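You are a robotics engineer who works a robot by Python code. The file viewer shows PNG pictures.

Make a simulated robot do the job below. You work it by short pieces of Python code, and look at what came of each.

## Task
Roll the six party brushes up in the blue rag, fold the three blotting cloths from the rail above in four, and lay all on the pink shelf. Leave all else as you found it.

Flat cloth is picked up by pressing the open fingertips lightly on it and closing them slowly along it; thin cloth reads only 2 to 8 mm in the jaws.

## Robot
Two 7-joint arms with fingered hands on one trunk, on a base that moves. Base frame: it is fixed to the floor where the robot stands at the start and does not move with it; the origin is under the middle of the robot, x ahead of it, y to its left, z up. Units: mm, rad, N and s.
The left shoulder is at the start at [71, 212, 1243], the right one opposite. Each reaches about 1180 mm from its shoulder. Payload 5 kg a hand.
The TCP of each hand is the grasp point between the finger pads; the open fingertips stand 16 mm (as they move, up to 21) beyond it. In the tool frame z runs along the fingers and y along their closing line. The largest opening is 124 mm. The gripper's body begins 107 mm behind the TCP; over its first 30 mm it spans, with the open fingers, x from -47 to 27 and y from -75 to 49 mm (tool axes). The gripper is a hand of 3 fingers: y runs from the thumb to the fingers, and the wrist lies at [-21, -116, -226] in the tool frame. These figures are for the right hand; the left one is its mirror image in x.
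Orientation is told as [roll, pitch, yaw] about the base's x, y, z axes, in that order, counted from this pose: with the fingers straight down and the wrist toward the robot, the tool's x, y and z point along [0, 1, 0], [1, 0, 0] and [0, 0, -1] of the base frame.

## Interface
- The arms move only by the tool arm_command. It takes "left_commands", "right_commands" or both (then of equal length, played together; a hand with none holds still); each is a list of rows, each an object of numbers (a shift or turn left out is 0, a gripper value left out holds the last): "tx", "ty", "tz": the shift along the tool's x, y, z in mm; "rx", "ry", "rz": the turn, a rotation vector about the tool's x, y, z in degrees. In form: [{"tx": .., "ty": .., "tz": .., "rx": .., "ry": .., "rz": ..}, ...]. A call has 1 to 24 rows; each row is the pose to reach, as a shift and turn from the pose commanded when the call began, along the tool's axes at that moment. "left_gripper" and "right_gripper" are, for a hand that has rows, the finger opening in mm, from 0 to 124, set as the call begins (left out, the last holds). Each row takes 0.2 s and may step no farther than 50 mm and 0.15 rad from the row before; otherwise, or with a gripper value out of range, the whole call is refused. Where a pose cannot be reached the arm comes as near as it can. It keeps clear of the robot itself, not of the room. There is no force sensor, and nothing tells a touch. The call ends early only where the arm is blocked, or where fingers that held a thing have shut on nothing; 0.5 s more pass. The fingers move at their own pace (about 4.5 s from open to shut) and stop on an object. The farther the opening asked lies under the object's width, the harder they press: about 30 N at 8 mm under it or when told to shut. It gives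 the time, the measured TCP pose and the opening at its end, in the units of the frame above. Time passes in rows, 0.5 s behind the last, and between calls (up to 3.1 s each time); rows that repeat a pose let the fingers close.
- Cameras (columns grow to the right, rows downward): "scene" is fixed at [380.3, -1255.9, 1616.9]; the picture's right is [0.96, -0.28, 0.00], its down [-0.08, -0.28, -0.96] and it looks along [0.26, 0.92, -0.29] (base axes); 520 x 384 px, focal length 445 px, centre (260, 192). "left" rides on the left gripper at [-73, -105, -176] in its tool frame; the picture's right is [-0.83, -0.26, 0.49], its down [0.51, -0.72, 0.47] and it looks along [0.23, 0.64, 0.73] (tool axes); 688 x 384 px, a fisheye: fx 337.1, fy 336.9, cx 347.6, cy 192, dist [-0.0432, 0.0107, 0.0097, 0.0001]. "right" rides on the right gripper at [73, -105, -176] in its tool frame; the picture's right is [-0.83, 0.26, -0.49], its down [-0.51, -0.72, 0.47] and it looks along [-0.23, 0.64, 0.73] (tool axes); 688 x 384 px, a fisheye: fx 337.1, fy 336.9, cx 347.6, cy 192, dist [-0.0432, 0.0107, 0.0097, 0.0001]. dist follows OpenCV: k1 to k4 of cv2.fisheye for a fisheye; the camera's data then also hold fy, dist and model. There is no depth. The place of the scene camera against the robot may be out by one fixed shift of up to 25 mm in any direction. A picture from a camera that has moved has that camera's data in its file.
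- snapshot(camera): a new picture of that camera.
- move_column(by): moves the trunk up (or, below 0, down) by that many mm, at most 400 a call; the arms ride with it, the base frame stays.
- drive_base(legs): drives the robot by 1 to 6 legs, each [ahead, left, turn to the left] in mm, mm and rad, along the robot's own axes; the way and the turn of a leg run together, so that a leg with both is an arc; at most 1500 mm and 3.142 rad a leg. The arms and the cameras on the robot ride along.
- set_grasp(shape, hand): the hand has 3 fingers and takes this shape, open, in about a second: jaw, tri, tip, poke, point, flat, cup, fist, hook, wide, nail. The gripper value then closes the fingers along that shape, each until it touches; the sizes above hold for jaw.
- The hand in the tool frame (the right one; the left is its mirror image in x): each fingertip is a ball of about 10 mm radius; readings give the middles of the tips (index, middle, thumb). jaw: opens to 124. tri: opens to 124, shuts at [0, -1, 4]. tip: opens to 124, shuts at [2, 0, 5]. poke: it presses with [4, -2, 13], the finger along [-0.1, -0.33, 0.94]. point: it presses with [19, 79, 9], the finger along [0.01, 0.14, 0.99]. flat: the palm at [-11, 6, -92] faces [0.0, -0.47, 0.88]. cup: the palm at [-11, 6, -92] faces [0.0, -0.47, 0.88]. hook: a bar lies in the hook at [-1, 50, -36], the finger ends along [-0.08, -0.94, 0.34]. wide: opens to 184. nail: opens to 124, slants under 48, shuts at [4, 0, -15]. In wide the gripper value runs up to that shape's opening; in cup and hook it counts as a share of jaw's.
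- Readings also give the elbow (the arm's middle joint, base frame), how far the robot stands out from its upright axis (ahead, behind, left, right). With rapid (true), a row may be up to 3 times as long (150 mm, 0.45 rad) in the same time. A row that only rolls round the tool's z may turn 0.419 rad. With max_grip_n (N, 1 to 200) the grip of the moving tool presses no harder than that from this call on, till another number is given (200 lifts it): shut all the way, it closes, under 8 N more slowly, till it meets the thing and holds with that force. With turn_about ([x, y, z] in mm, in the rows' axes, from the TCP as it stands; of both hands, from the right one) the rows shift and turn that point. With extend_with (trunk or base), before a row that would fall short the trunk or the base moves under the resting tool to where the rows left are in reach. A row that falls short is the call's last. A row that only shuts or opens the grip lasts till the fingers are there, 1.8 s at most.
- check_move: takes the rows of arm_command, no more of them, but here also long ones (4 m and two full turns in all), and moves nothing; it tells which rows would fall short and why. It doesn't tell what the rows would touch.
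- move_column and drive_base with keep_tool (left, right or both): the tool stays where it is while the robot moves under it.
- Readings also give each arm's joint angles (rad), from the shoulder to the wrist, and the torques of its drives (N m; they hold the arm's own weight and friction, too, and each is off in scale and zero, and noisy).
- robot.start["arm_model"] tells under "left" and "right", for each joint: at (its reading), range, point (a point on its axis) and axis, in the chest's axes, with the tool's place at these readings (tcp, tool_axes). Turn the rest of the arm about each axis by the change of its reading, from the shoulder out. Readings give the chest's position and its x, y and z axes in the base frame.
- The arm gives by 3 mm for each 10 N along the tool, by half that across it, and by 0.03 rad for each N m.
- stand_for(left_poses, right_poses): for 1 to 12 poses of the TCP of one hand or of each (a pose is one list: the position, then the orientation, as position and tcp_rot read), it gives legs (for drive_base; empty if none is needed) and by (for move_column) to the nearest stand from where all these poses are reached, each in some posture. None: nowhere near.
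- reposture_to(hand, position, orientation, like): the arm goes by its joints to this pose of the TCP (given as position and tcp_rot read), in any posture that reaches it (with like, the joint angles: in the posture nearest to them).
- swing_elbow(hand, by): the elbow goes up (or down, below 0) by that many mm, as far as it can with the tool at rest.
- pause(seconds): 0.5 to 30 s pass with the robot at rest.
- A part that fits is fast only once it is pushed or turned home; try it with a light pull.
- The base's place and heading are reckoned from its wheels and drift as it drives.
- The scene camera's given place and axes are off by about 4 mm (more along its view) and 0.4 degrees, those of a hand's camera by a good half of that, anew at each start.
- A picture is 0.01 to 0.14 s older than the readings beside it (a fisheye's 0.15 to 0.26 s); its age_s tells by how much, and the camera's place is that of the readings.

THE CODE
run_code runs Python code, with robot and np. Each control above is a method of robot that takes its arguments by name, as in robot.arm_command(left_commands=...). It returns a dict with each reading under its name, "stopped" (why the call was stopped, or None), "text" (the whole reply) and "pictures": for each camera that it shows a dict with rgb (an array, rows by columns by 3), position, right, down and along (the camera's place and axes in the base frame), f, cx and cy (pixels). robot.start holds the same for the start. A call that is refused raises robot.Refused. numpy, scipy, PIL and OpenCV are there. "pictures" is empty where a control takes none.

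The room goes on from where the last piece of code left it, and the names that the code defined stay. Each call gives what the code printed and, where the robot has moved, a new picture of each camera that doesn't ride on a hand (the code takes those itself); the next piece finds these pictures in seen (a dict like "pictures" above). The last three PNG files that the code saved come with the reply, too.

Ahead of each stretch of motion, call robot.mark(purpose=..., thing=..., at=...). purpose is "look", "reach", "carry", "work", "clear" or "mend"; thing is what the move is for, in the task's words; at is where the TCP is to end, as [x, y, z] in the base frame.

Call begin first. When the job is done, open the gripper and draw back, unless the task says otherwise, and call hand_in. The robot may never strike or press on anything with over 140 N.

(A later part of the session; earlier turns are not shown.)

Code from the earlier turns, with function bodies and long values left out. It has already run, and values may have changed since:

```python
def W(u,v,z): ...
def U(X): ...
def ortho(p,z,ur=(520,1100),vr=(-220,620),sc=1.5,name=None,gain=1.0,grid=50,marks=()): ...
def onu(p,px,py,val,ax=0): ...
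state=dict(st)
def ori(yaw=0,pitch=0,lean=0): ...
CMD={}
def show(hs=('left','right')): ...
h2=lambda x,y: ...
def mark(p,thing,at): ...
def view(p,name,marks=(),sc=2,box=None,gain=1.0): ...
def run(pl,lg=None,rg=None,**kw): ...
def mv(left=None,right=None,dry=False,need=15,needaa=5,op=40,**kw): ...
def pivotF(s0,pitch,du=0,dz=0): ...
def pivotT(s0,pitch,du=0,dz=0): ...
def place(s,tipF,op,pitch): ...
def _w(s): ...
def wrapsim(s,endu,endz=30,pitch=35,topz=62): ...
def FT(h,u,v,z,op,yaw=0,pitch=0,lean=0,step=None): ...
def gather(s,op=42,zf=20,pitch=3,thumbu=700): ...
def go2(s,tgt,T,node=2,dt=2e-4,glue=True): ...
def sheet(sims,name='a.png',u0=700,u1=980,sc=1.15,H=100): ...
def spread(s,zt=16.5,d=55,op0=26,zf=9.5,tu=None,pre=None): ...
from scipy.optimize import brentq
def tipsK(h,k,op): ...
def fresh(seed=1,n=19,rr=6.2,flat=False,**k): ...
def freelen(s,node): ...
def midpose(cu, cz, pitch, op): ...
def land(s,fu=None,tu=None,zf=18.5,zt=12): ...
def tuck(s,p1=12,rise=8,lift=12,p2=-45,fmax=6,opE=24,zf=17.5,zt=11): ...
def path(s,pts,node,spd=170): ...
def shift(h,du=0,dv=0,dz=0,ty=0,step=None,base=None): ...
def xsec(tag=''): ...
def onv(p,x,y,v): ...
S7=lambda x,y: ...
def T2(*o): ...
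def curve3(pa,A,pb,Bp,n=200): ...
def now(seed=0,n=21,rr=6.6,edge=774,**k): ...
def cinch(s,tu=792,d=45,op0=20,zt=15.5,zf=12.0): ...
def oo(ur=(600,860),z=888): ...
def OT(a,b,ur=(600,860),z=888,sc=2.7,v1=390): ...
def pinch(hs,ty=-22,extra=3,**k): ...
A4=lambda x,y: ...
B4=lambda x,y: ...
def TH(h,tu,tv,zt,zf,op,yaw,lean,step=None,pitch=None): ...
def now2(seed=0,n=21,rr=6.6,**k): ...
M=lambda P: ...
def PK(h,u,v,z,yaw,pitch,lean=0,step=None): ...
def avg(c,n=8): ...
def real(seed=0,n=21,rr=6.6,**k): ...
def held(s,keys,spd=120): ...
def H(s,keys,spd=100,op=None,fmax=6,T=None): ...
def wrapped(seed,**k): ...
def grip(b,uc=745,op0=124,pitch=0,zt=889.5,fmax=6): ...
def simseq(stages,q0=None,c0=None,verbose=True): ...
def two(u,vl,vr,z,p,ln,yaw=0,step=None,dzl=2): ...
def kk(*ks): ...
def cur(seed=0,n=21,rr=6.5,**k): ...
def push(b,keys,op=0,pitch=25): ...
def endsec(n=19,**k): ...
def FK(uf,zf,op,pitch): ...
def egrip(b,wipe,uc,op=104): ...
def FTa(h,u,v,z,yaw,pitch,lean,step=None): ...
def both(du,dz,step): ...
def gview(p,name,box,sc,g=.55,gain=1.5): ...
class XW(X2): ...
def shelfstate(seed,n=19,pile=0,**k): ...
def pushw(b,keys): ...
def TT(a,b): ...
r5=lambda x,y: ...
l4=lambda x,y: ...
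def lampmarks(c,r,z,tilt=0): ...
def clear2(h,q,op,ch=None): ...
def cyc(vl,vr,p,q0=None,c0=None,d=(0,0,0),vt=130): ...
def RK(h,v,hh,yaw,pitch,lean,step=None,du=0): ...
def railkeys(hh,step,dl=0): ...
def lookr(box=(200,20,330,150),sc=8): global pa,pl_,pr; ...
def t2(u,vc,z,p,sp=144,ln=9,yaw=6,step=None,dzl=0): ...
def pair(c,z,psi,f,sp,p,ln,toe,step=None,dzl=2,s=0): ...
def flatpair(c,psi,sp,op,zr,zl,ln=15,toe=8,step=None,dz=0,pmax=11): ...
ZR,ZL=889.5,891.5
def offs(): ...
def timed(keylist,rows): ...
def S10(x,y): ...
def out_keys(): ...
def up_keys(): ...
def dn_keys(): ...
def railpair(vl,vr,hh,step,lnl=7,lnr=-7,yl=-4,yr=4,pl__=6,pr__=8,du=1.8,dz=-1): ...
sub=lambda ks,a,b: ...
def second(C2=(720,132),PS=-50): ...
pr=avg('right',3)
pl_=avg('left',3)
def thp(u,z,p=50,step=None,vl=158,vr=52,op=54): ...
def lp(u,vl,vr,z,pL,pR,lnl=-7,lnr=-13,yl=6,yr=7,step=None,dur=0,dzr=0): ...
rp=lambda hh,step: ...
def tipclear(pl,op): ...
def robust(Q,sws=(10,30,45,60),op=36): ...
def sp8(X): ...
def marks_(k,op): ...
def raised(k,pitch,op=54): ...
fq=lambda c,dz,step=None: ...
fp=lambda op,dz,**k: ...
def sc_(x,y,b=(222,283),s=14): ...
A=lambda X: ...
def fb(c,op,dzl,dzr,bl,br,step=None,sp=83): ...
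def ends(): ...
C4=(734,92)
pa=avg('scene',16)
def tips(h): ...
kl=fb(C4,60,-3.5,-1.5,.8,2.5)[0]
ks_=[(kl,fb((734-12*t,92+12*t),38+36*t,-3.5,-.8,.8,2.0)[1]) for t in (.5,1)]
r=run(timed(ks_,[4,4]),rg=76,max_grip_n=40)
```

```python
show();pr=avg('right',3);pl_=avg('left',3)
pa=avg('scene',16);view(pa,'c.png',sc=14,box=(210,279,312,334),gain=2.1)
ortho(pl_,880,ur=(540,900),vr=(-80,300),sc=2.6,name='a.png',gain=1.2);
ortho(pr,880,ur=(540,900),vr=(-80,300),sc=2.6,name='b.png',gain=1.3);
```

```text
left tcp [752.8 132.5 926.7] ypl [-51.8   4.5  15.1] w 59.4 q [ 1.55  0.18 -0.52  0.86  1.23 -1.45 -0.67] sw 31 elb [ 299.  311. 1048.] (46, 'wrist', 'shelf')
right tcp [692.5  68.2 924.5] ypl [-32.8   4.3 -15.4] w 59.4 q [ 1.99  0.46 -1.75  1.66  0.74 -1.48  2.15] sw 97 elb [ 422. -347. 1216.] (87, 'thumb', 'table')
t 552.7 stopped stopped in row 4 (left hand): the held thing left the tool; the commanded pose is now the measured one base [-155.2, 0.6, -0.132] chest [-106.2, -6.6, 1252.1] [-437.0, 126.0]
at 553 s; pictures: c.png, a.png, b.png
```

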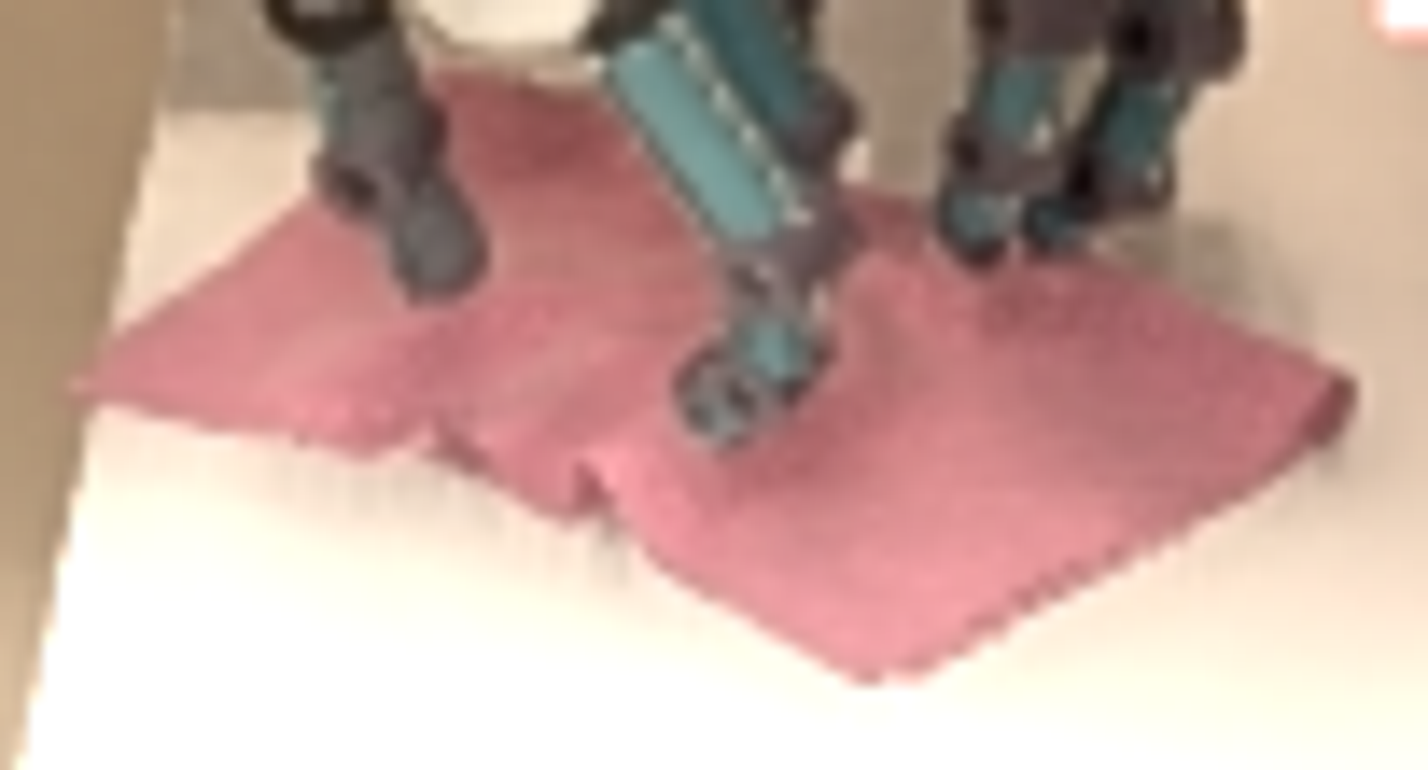

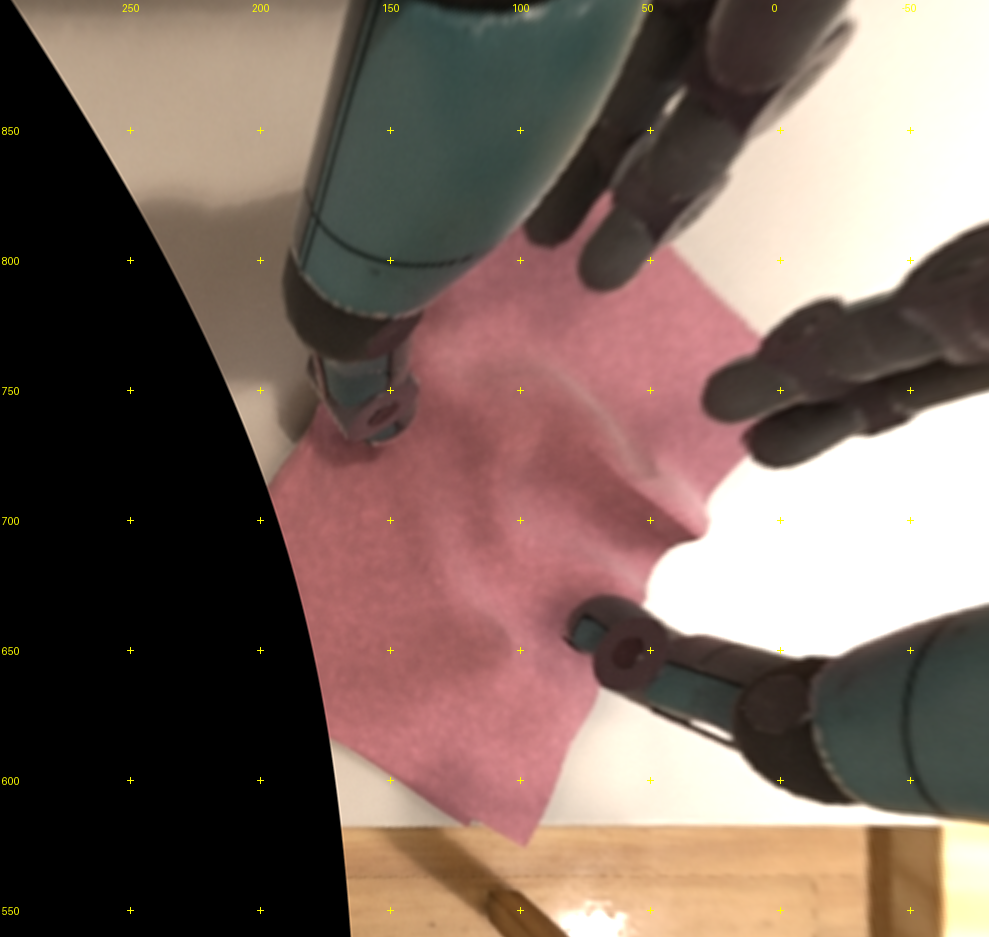

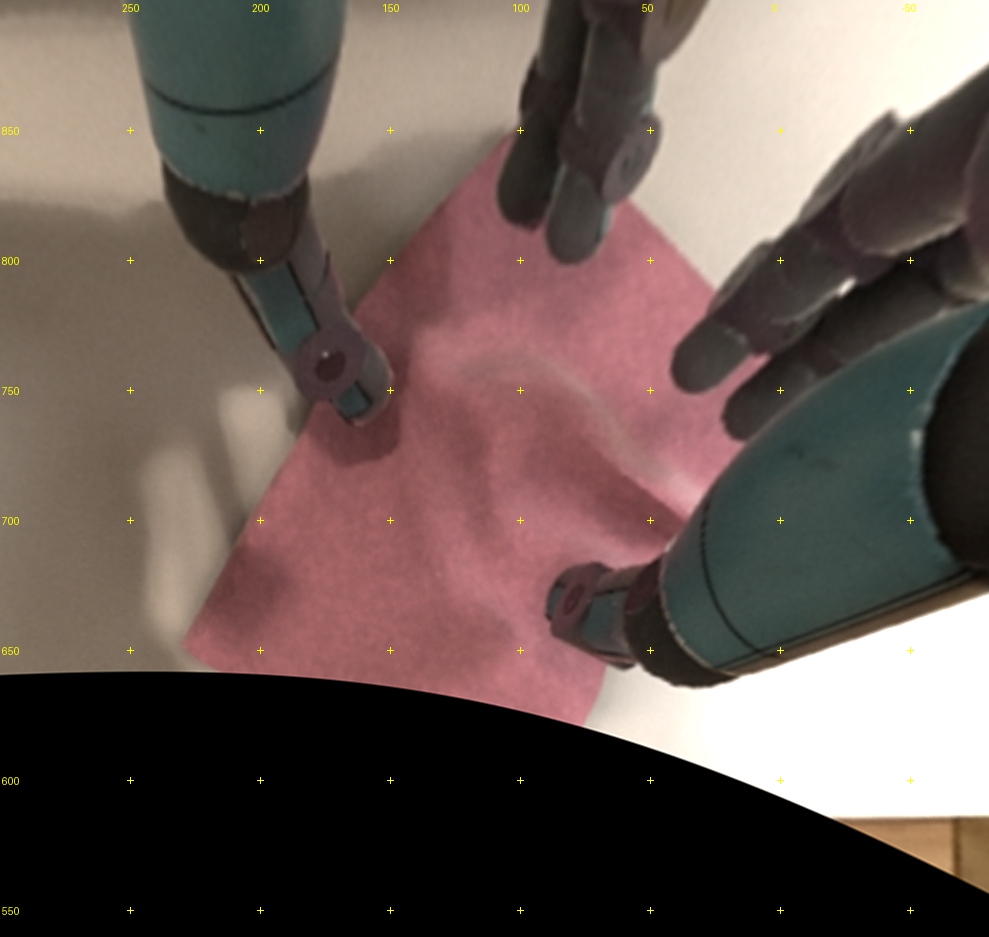

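```python
for nm,q in (('top right',(868,686)),('bot right',(918,678)),('fold right',(1335,440)),('top left',(72,388))):
    print(nm,onu(pa,*sc_(*q,(210,279),14),879,2).round())
PS=-30;LN=19;TOE=5
def fb2(c,op,dzl,dzr,bl,br,step=None,sp=76,pr_=None):
    out=[]
    t=np.array([0,-op/2-10.3,3.2]);f=np.array([-16,op/2+9.7,4.7])
    for j,(Z,b) in enumerate(((ZL+dzl,bl),(ZR+dzr,br))):
        p=min(13-2*b,brentq(lambda p:(ori(0,p,-LN)@(t-f))[2]-b,-20,40));zt=(ori(0,p,-LN)@t)[2]
        out.append(pair(c,Z-zt,PS,0,sp,p,LN,TOE,step,dzl=0)[j])
    return tuple(out)
def rfin(u,v,z,yaw,pitch,op=60,step=None,ln=-15):
    R=ori(yaw,pitch,ln);return (W(u,v,z)-R@np.array([-16,op/2+9.7,4.7]),R,step)
C5=(724,108)
kl=lambda dz,st=None:fb2(C5,60,dz,0,1.0,3,st)[0]
e1=kk((kl(14),rfin(749,34,905,-30,-10)),(kl(-3.5,6),rfin(749,34,887,-30,-10,step=6)))
e2=kk((kl(-3.5),rfin(768,28,887,-27,-10,step=7)),(kl(-3.5),rfin(787,25,887,-24,-10,step=7)))
e3=kk((kl(-3.5),rfin(783,28,905,-24,-8,step=9)),(kl(-3.5),fb2(C5,60,0,16,1,3)[1]),(kl(-4),fb2(C5,60,0,-1,1,3.5,6)[1]))
e4=kk(fb2(C5,10,-5,-2,.3,2,sp=72))
simseq([(e1,60,(0,0,0)),(e2,60,(0,0,0)),(e3,60,(0,0,0)),(e4,10,(0,0,0))])
mk=marks_((kl(-3.5),rfin(749,34,887,-30,-10)),60);print(np.round(mk));mk2=marks_(fb2(C5,60,0,0,1,3),60);print(np.round(mk2))
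ortho(pl_,880,ur=(540,900),vr=(-80,300),sc=2.6,name='a.png',gain=1.2,marks=mk);
ortho(pr,880,ur=(540,900),vr=(-80,300),sc=2.6,name='b.png',gain=1.3,marks=mk2);
```

```text
top right [750.  -8. 879.]
bot right [760.  -5. 879.]
fold right [849.  83. 879.]
top left [579.  99. 879.]
   left 7 (53, 'wrist', 'shelf', 0) marg (0.57, 6) sw 31 err 0 [ 1.41  0.24 -0.5   1.06  1.13 -1.33 -0.35]
   right 7 (95, 'palm', 'table', 6) marg (0.56, 6) sw 93 err 0 [ 1.95  0.48 -1.67  1.48  0.98 -1.3   1.92]
   arms (15, 'cam', 'cam')
   left 7 (89, 'palm', 'table', 0) marg (0.64, 2) sw 31 err 0 [ 1.41  0.24 -0.5   1.06  1.13 -1.33 -0.35]
   right 7 (93, 'palm', 'shelf', 6) marg (0.72, 6) sw 93 err 0 [ 1.95  0.48 -1.66  1.38  1.02 -1.2   1.74]
   arms (36, 'cam', 'cam')
   left 8 (88, 'palm', 'table', 6) marg (0.64, 2) sw 31 err 0 [ 1.41  0.24 -0.5   1.06  1.13 -1.33 -0.35]
   right 8 (84, 'palm', 'shelf', 1) marg (0.71, 6) sw 95 err 0 [ 1.93  0.5  -1.74  1.64  0.69 -1.28  2.07]
   arms (17, 'cam', 'cam')
   left 3 (87, 'body', 'table', 2) marg (0.64, 2) sw 29 err 0 [ 1.34  0.25 -0.44  1.14  1.18 -1.24 -0.42]
   right 3 (88, 'palm', 'table', 0) marg (0.68, 6) sw 97 err 0 [ 1.93  0.48 -1.78  1.67  0.57 -1.33  2.13]
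   arms (17, 'cam', 'cam')
[[770. 110. 895.]
 [784. 129. 887.]
 [710. 163. 888.]
 [762.  54. 894.]
 [749.  34. 887.]
 [689.  86. 906.]]
[[770. 110. 899.]
 [784. 129. 890.]
 [710. 163. 891.]
 [745.  67. 895.]
 [736.  46. 887.]
 [669.  93. 889.]]
at 553 s; pictures: a.png, b.png
```

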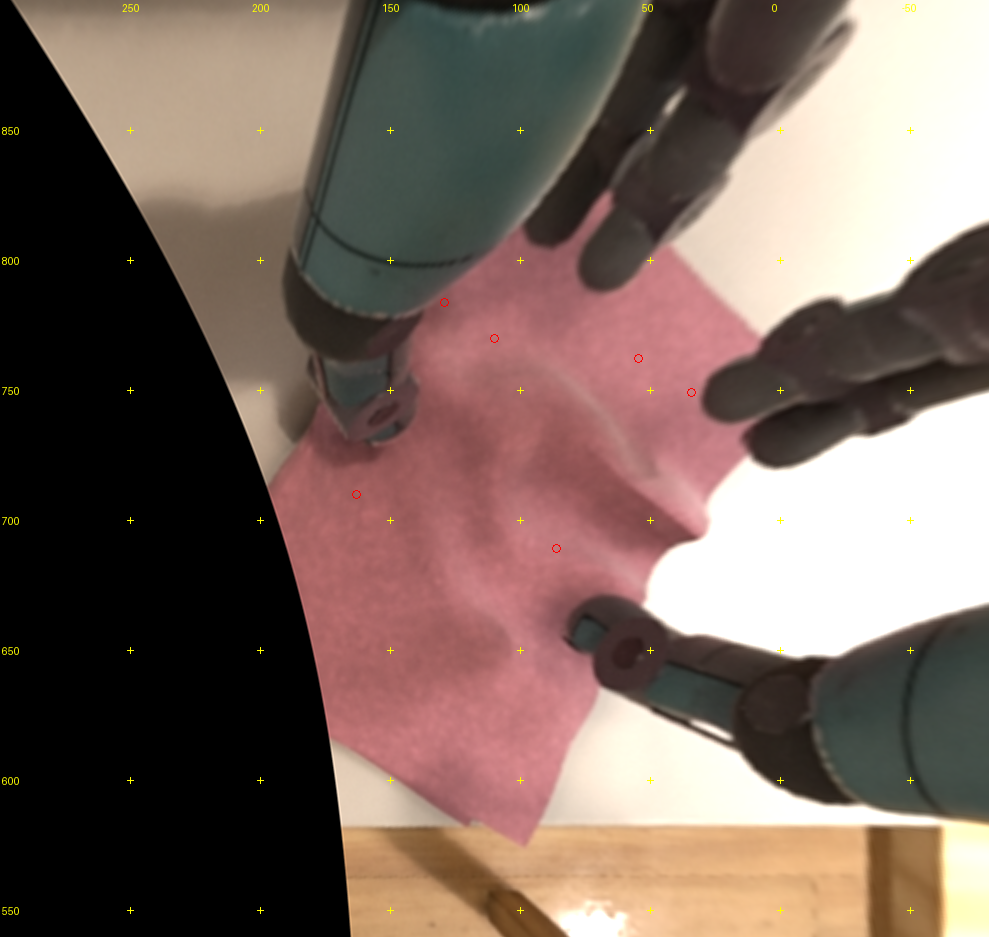

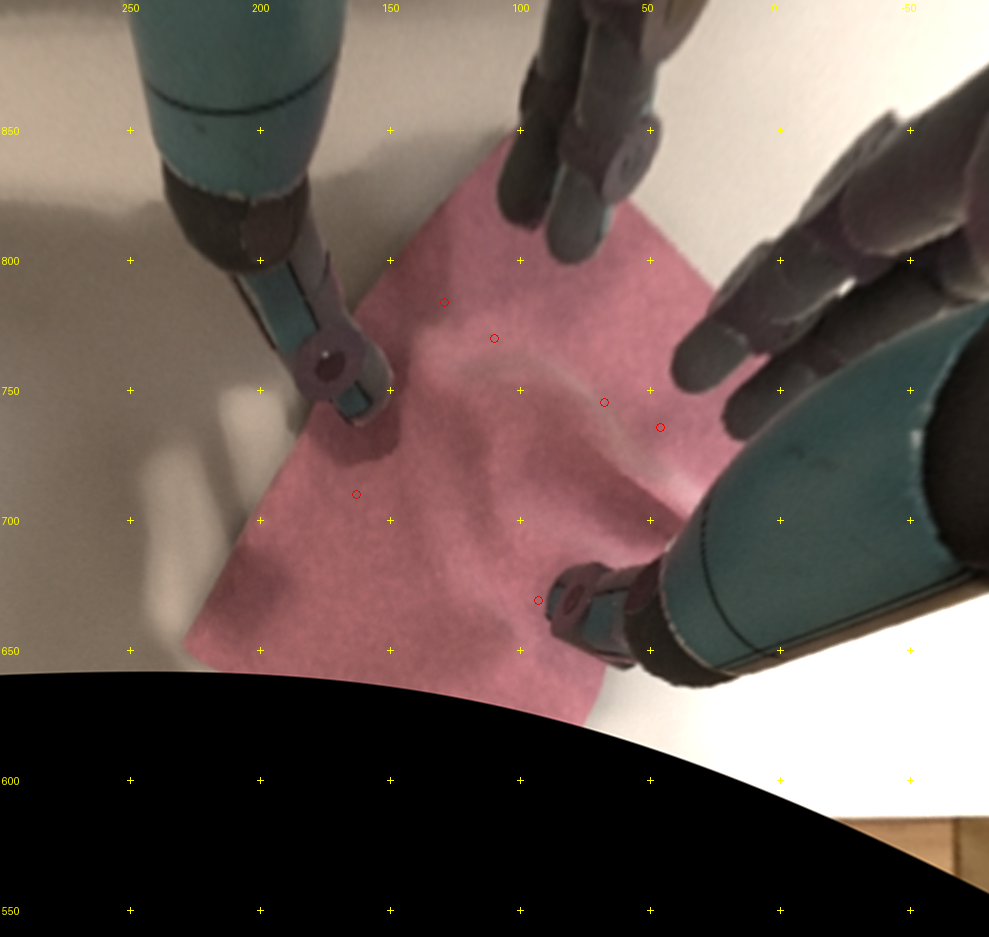

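```python
mark('mend','pink blotting cloth',(760,55,897))
r=mv(**e1,op=60,smooth=1);print(offs(),tips('left'),tips('right'))
r=mv(**e2,op=60,smooth=.8);print(offs())
pr=avg('right',3);pl_=avg('left',3)
pa=avg('scene',16);view(pa,'c.png',sc=13,box=(210,279,322,338),gain=2.1)
ortho(pl_,880,ur=(540,900),vr=(-80,300),sc=2.6,name='a.png',gain=1.2,marks=mk2);
ortho(pr,880,ur=(540,900),vr=(-80,300),sc=2.6,name='b.png',gain=1.3,marks=mk2);
```

```text
vet 7 rows {'left': ((54, 'wrist', 'shelf', 0), 'marg', (0.58, 6), 'sw', 31, 'err', 0), 'right': ((95, 'palm', 'table', 6), 'marg', (0.57, 6), 'sw', 93, 'err', 0)} arms (16, 'cam', 'cam', 1)
 off left [0.9 0.5 3.6]
 off right [ 1.1 -0.5  1.7]
[array([0.9, 0.5, 3.6]), array([ 1.1, -0.5,  1.7])] [[771.4 110.9 898.3]
 [785.  128.2 890.8]
 [710.8 162.9 892. ]] [[762.   54.2 894. ]
 [749.2  34.2 889.3]
 [689.   86.3 908.2]]
 vet 7 rows {'left': ((89, 'palm', 'table', 0), 'marg', (0.64, 2), 'sw', 31, 'err', 0), 'right': ((93, 'palm', 'shelf', 6), 'marg', (0.72, 6), 'sw', 93, 'err', 0)} arms (37, 'cam', 'cam', 0)
 off left [1.1 0.5 3.8]
 off right [-0.   0.2  1.7]
[array([1.1, 0.5, 3.8]), array([-0. ,  0.2,  1.7])]
at 556 s; pictures: scene, c.png, a.png, b.png
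```

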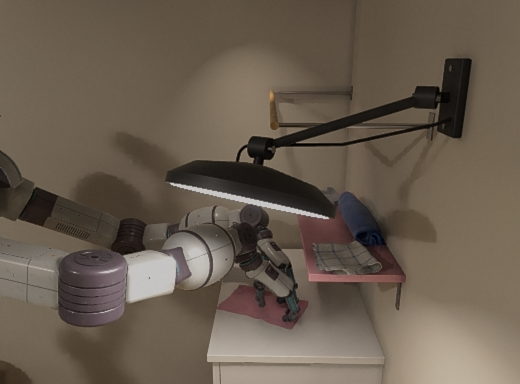

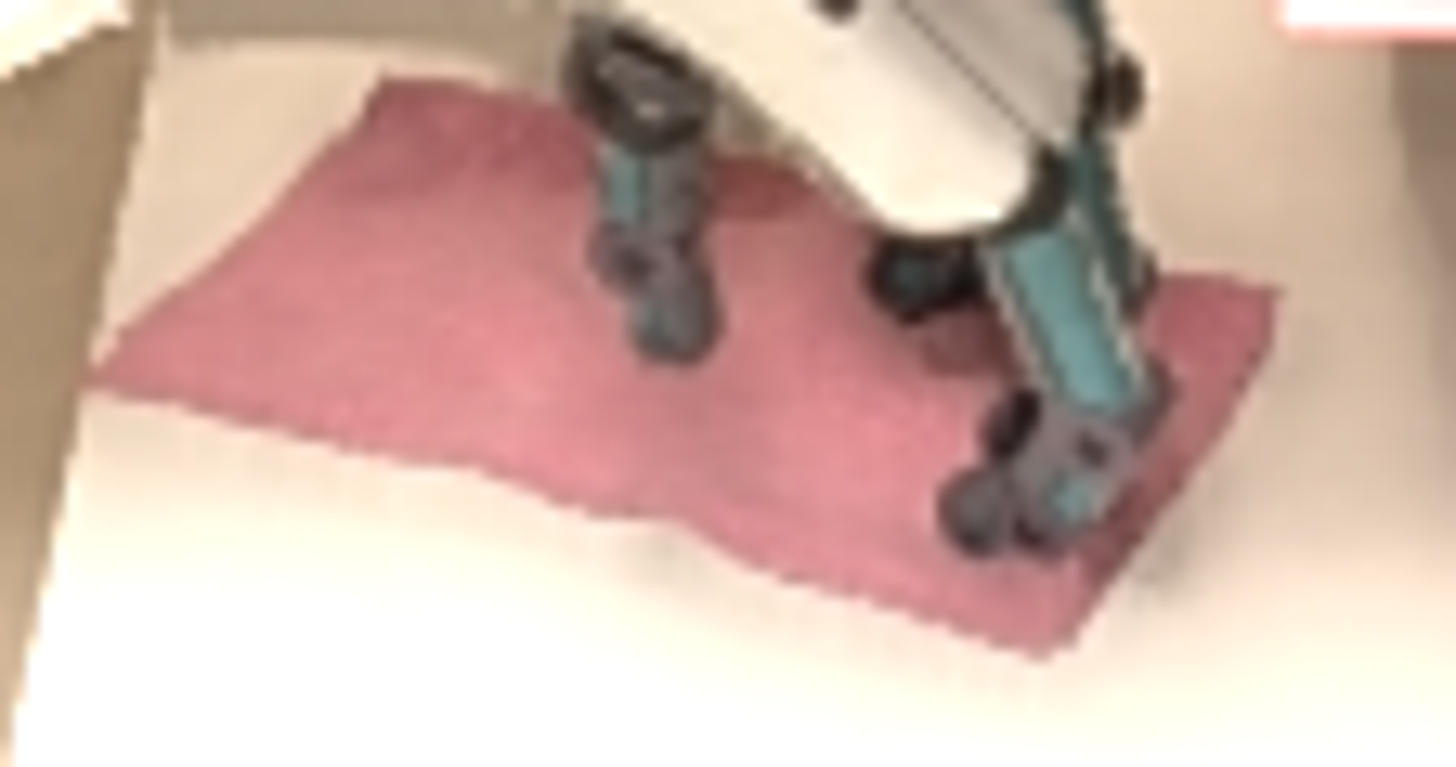

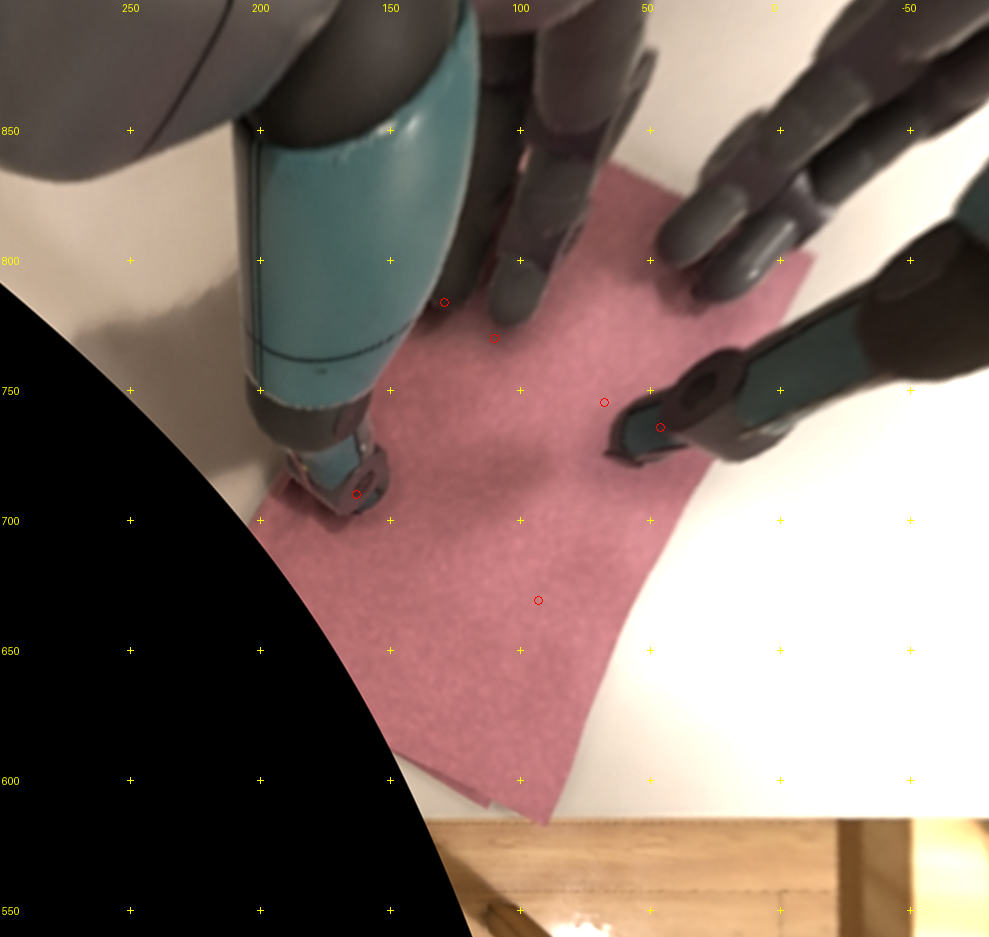

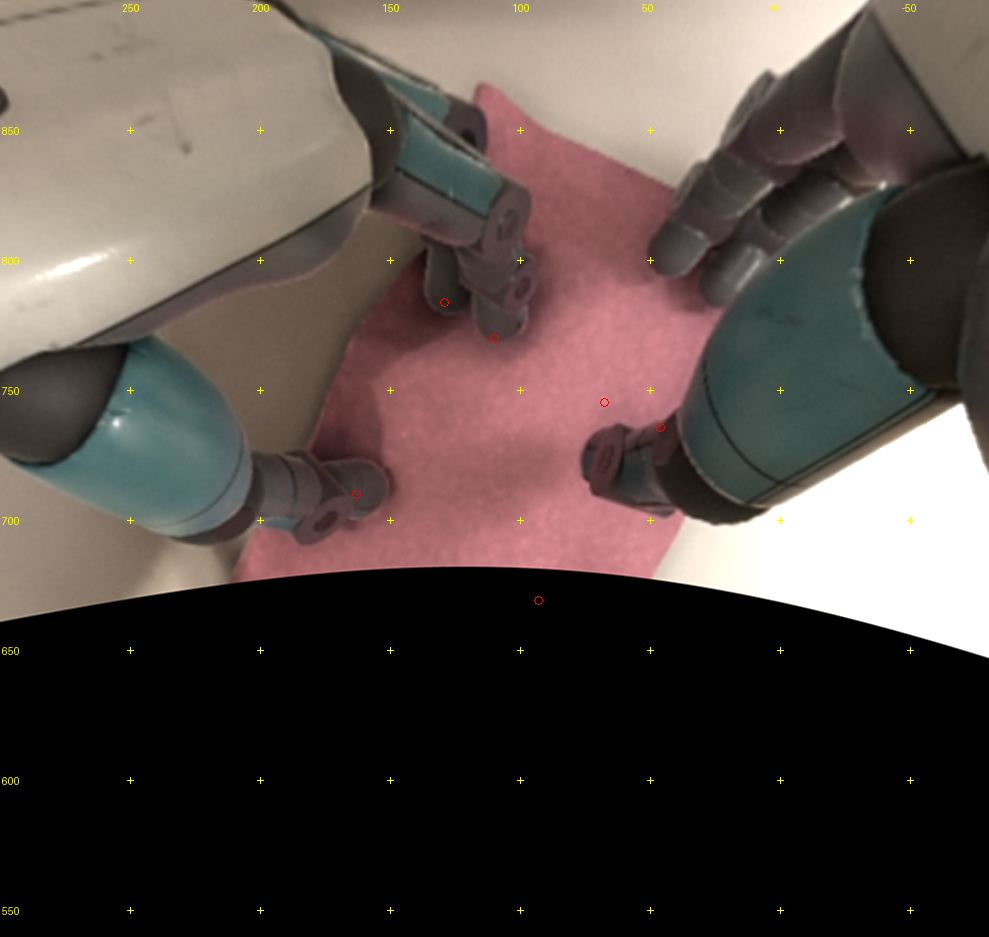

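```python
def kr(op,dz,b,step=None,inn=0):
    k=fb2(C5,op,0,dz,1,b,step)[1]
    return (k[0]+W(4.5+1.8+.454*inn,-2.3+3.6+.891*inn,0)-W(0,0,0),k[1],k[2])
e3=kk((kl(-3.5),rfin(783,28,903,-24,-8,step=9)),(kl(-3.5),kr(60,15,3)),(kl(-3.5),kr(60,-.8,3,6)))
mark('reach','pink blotting cloth',(710,73,896))
r=mv(**e3,op=60,smooth=1);print(offs(),tips('left'),tips('right'),state['right_fingertips'],state['left_fingertips'])
lookr((200,220,380,350),7)
```

```text
vet 7 rows {'left': ((89, 'palm', 'table', 0), 'marg', (0.64, 2), 'sw', 31, 'err', 0), 'right': ((86, 'palm', 'shelf', 1), 'marg', (0.72, 6), 'sw', 95, 'err', 0)} arms (13, 'cam', 'cam', 5)
 off left [0.7 0.2 3.9]
 off right [-0.2 -0.4  3.6]
[array([0.7, 0.2, 3.9]), array([-0.2, -0.4,  3.6])] [[771.2 110.5 898.6]
 [784.7 129.  890.6]
 [708.8 164.5 892.2]] [[751.4  67.8 897.1]
 [742.1  46.6 889.7]
 [673.9  94.5 892.1]] [[8.5, 39.9, 4.8], [-15.8, 40.1, 4.3], [0.0, -41.8, 3.3]] [[-8.1, 40.0, 4.8], [16.1, 39.9, 4.9], [0.1, -42.3, 2.6]]
at 558 s; pictures: scene, a.png, b.png, c.png
```

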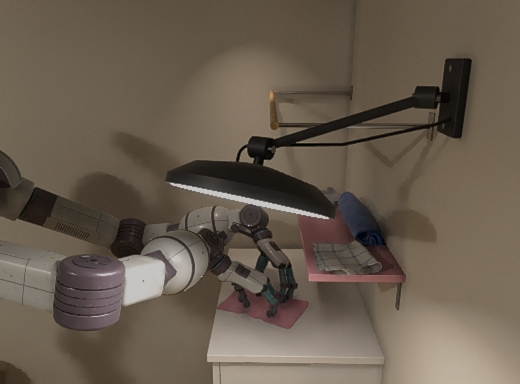

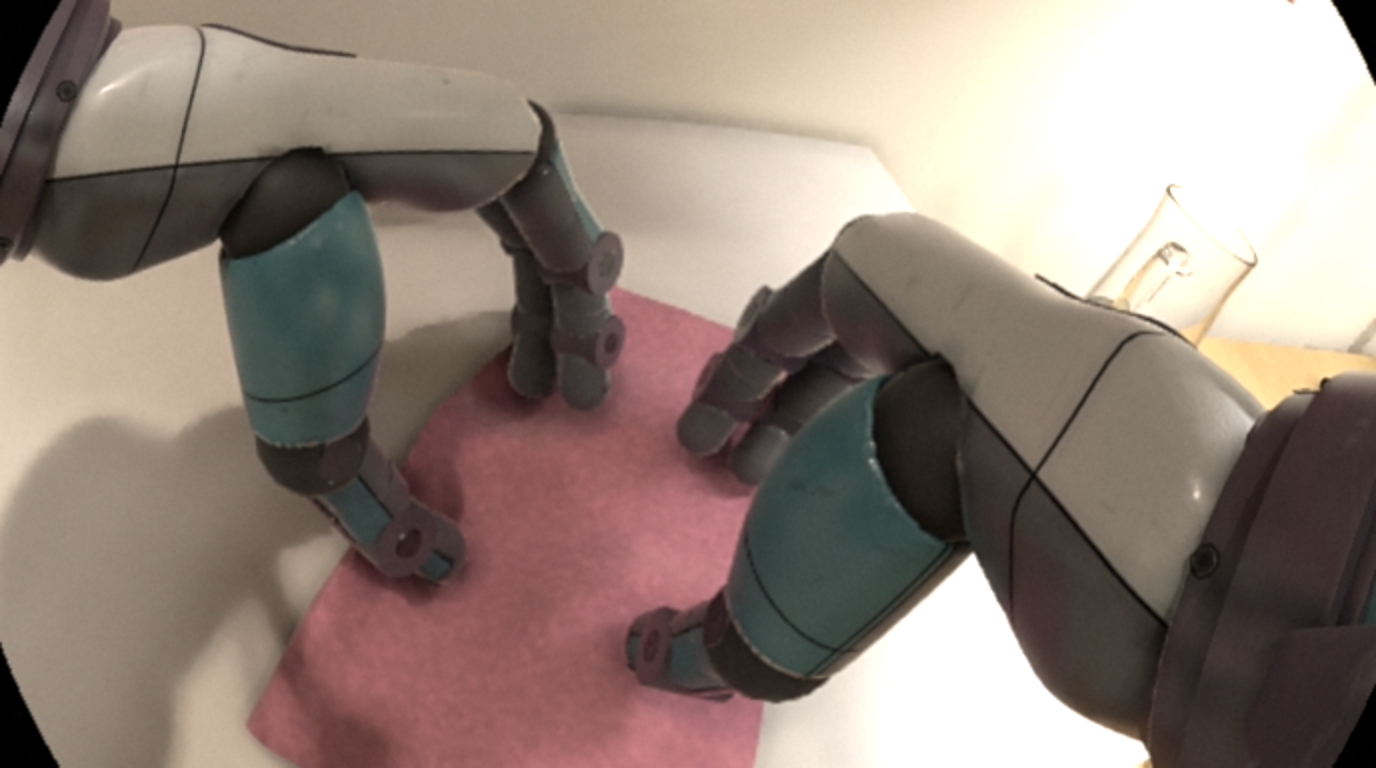

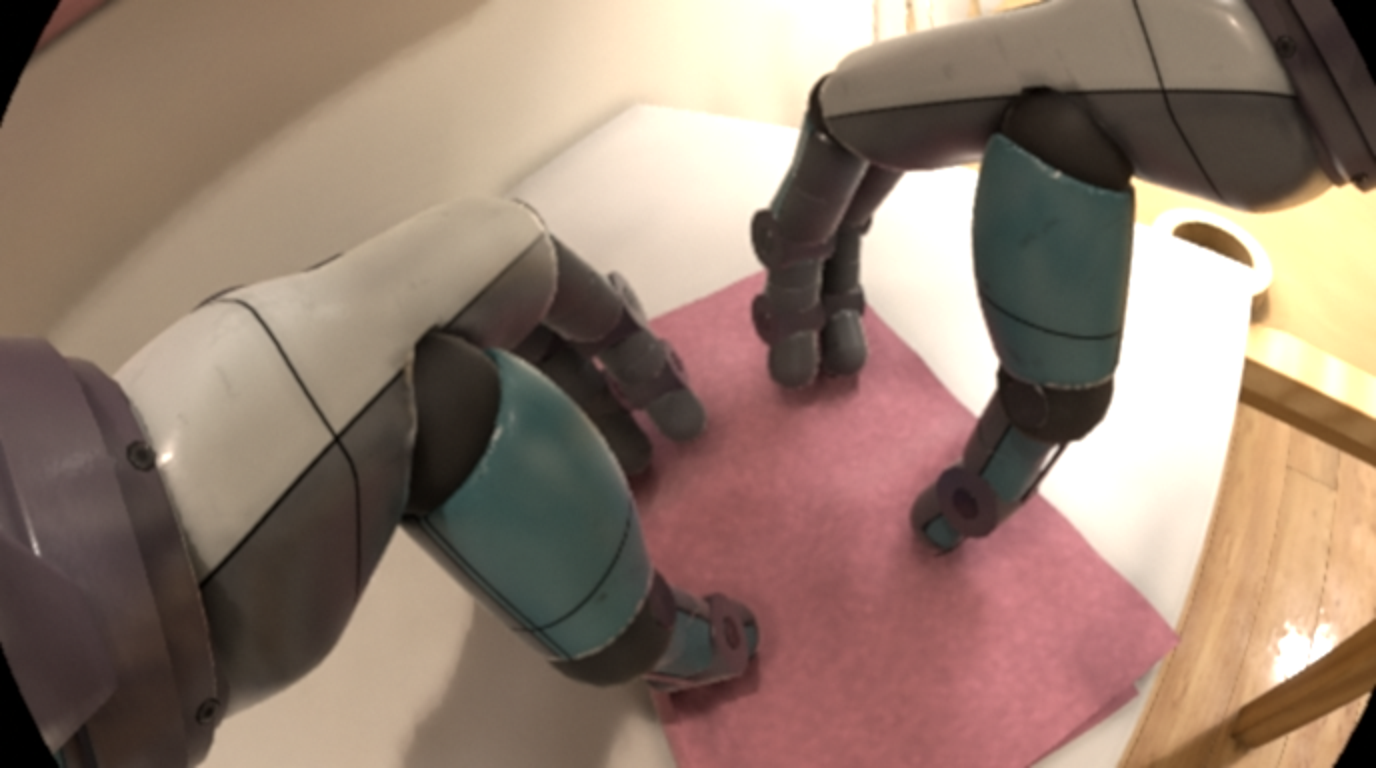

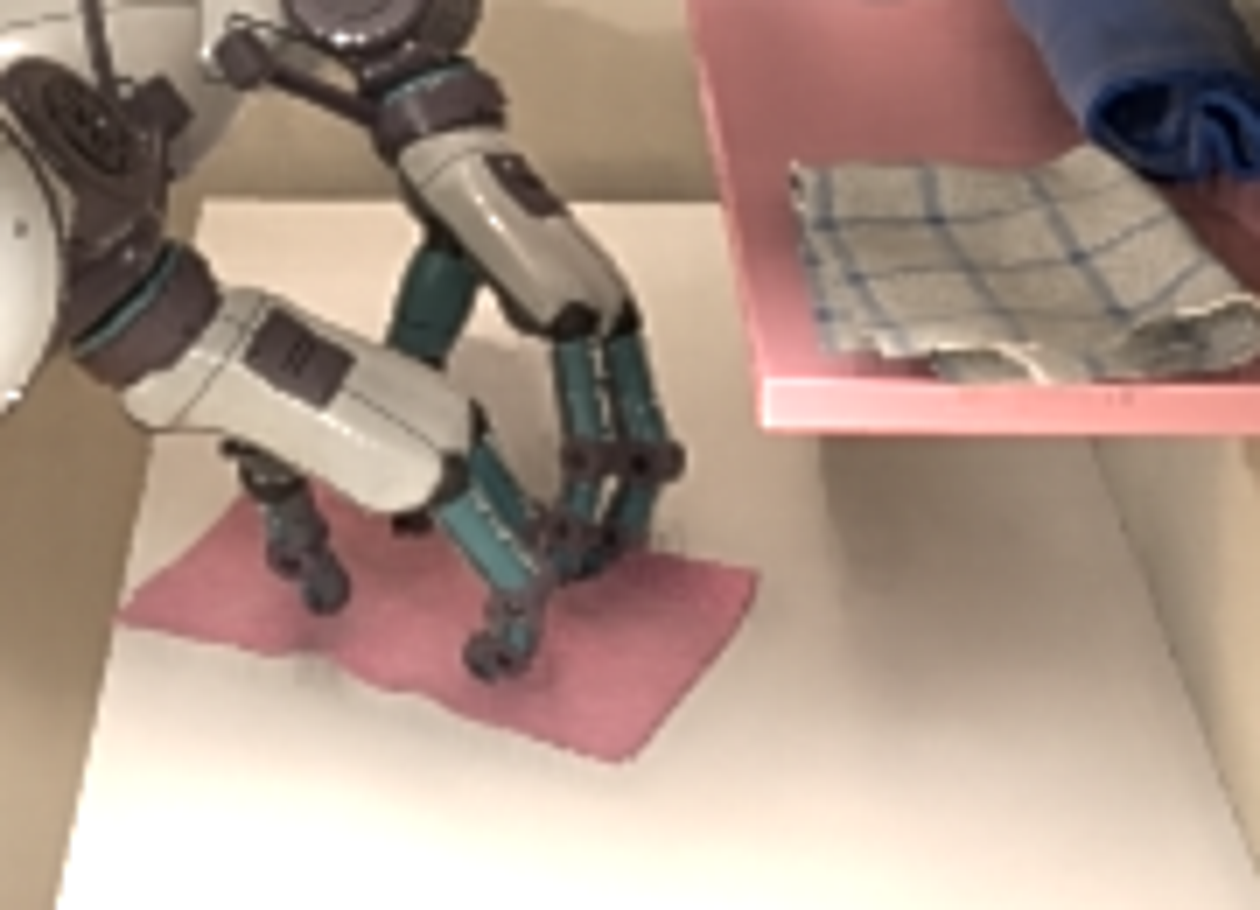

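```python
kL=lambda op,dz,b:fb2(C5,op,dz,0,b,3)[0]
mark('work','pink blotting cloth',(728,108,897))
r=run(timed([(kL(56,-3.7,.9),kr(56,-1,2.8)),(kL(36,-4.5,.7),kr(36,-1.8,2.5,inn=1))],[1,4]),lg=36,rg=36,max_grip_n=25)
print(offs(),tips('left'),tips('right'),state['right_fingertips'],state['left_fingertips']);show();lookr((200,220,380,350),7)
```

```text
off left [ 0.9 -0.5  2.6]
 off right [ 0.7 -0.8  2.5]
[array([ 0.9, -0.5,  2.6]), array([ 0.7, -0.8,  2.5])] [[751.6 123.1 897.2]
 [768.4 138.9 889.8]
 [732.5 146.4 895.2]] [[729.4  78.2 897.1]
 [725.2  55.5 888.6]
 [702.4  83.  894.9]] [[8.5, 14.7, 2.2], [-15.5, 19.9, 3.3], [1.7, -11.8, 0.1]] [[-9.2, 16.3, 3.3], [14.7, 20.2, 3.4], [-1.8, -12.7, -0.4]]
left tcp [743.9 140.4 895.6] ypl [-35.    6.1  18.9] w 25.4 q [ 1.4   0.24 -0.48  1.08  1.14 -1.31 -0.37] sw 30 elb [255. 335. 988.] (56, 'thumb', 'table')
right tcp [712.4  76.5 895.3] ypl [-25.    4.4 -19. ] w 25.5 q [ 1.93  0.49 -1.74  1.63  0.65 -1.29  2.07] sw 95 elb [ 416. -361. 1190.] (55, 'thumb', 'table')
t 559.7 stopped None base [-155.2, 0.5, -0.132] chest [-106.5, -7.1, 1252.5] [-437.0, 126.0]
at 560 s; pictures: scene, a.png, b.png, c.png
```

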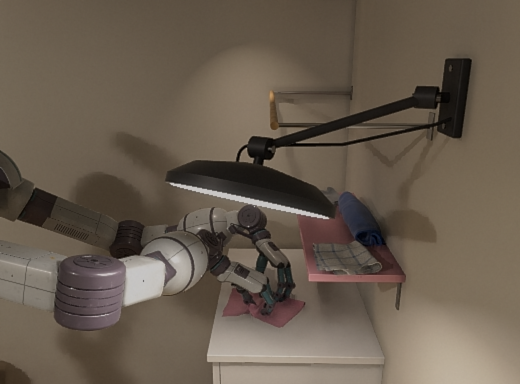

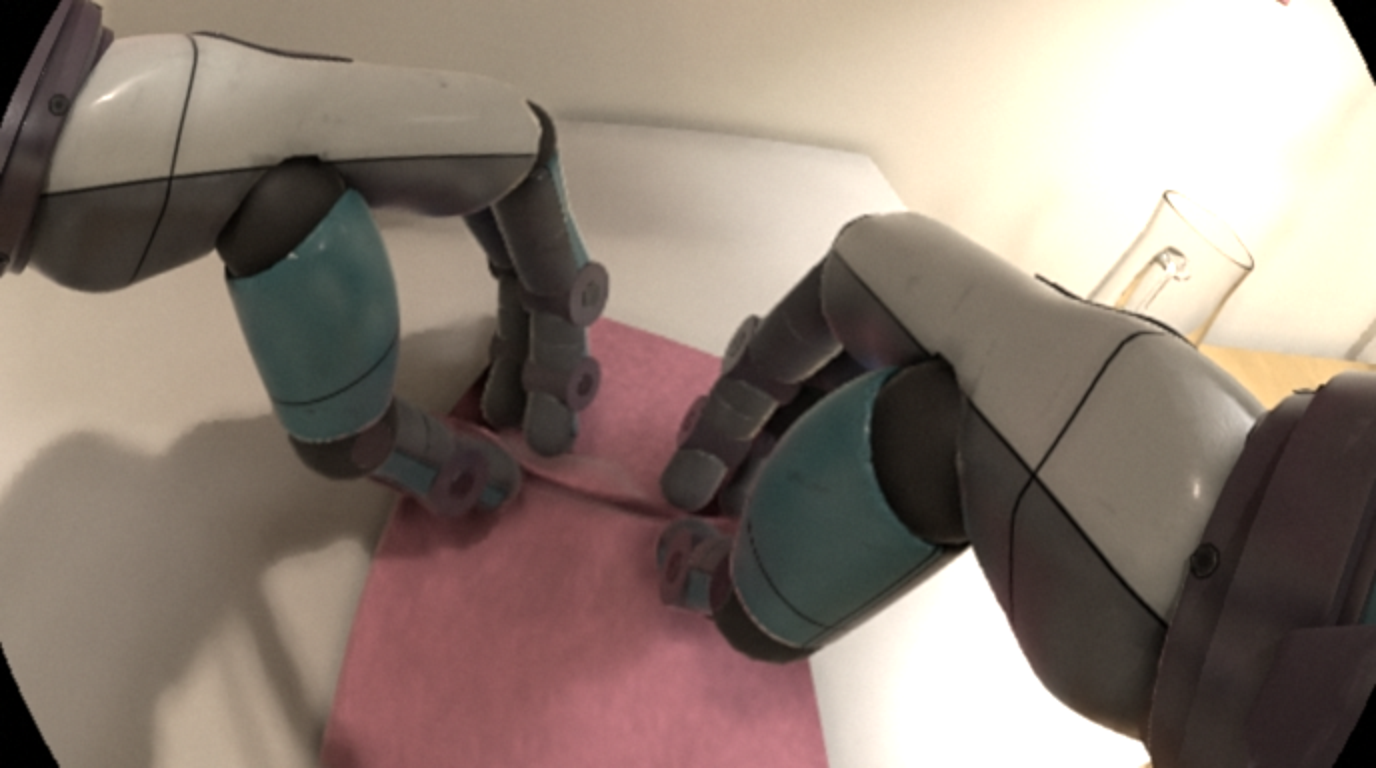

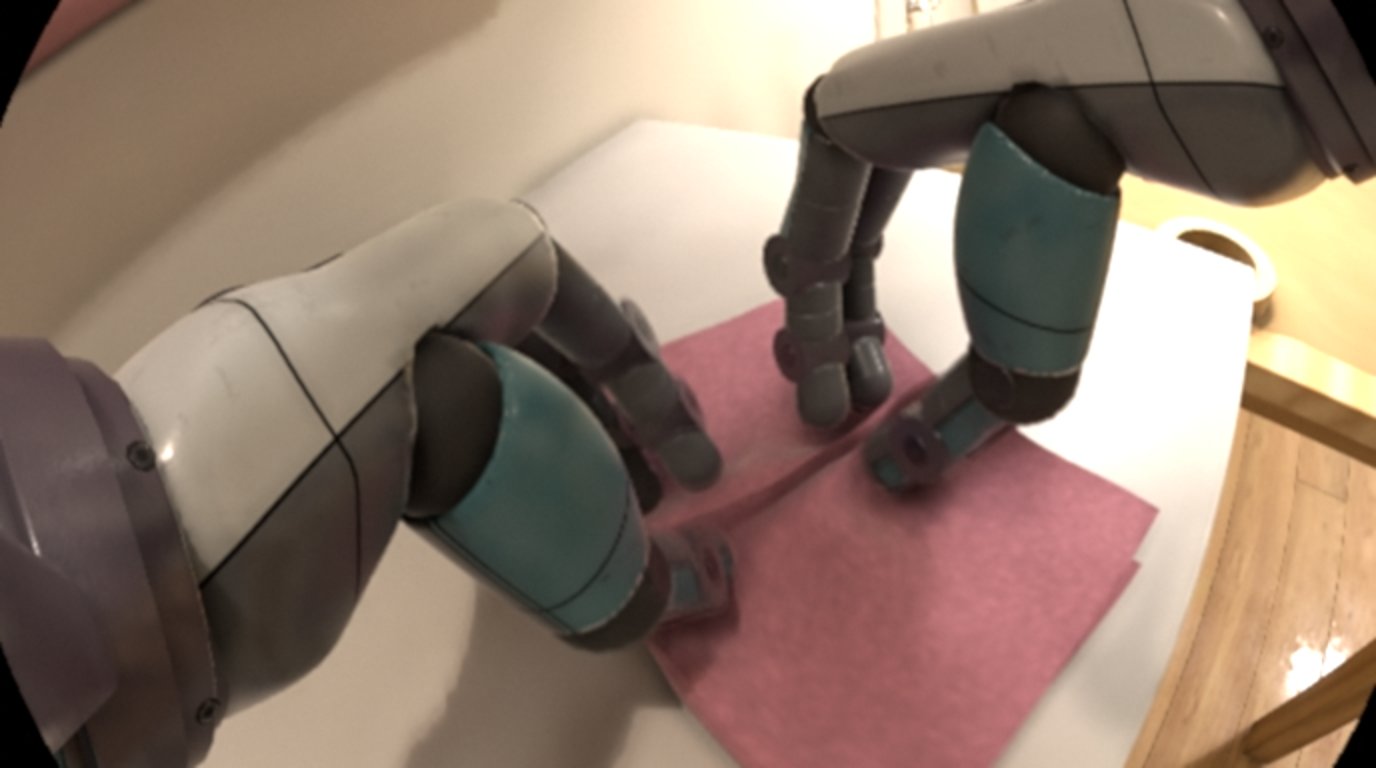

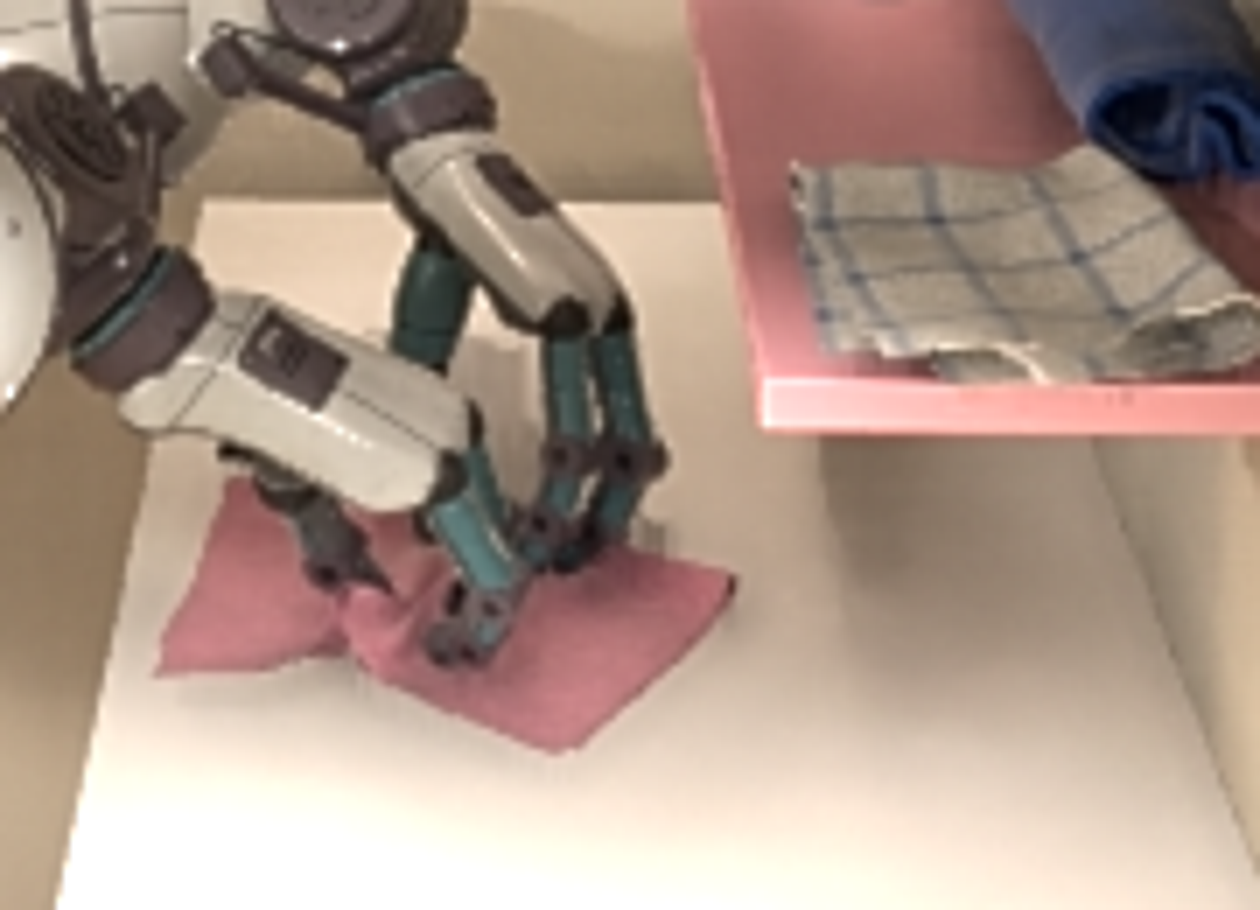

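```python
pa=avg('scene',16);pr=avg('right',3);pl_=avg('left',3)
A2=lambda X:(round(X[0]*.866-X[1]*.5),round(X[0]*.5+X[1]*.866))
view(pa,'c.png',sc=14,box=(214,279,316,334),gain=2.1)
ortho(pl_,880,ur=(540,900),vr=(-80,300),sc=2.6,name='a.png',gain=1.2);
ortho(pr,880,ur=(540,900),vr=(-80,300),sc=2.6,name='b.png',gain=1.3);
b=(200,220)
for nm,X in (('topleft',onu(pl_,*h2(1160,511),879,2)),('botleft',onu(pl_,*h2(1140,563),879,2)),('foldleft',onu(pa,*sc_(228,480,b,7),890,2)),('topright',onu(pa,*sc_(556,753,b,7),879,2)),('botright',onu(pa,*sc_(578,748,b,7),879,2)),('foldright',onu(pa,*sc_(737,578,b,7),890,2))):
    print(nm,X.round(),A2(X))
for h in('left','right'): print(h,[A2(x) for x in tips(h)])
```

```text
topleft [606.  47. 879.] (501, 344)
botleft [607.  71. 879.] (490, 365)
foldleft [625. 190. 890.] (446, 477)
topright [770.  -6. 879.] (670, 380)
botright [779.  -2. 879.] (676, 388)
foldright [851. 109. 890.] (682, 520)
left [(589, 482), (596, 504), (561, 493)]
right [(593, 432), (600, 411), (567, 423)]
at 560 s; pictures: c.png, a.png, b.png
```

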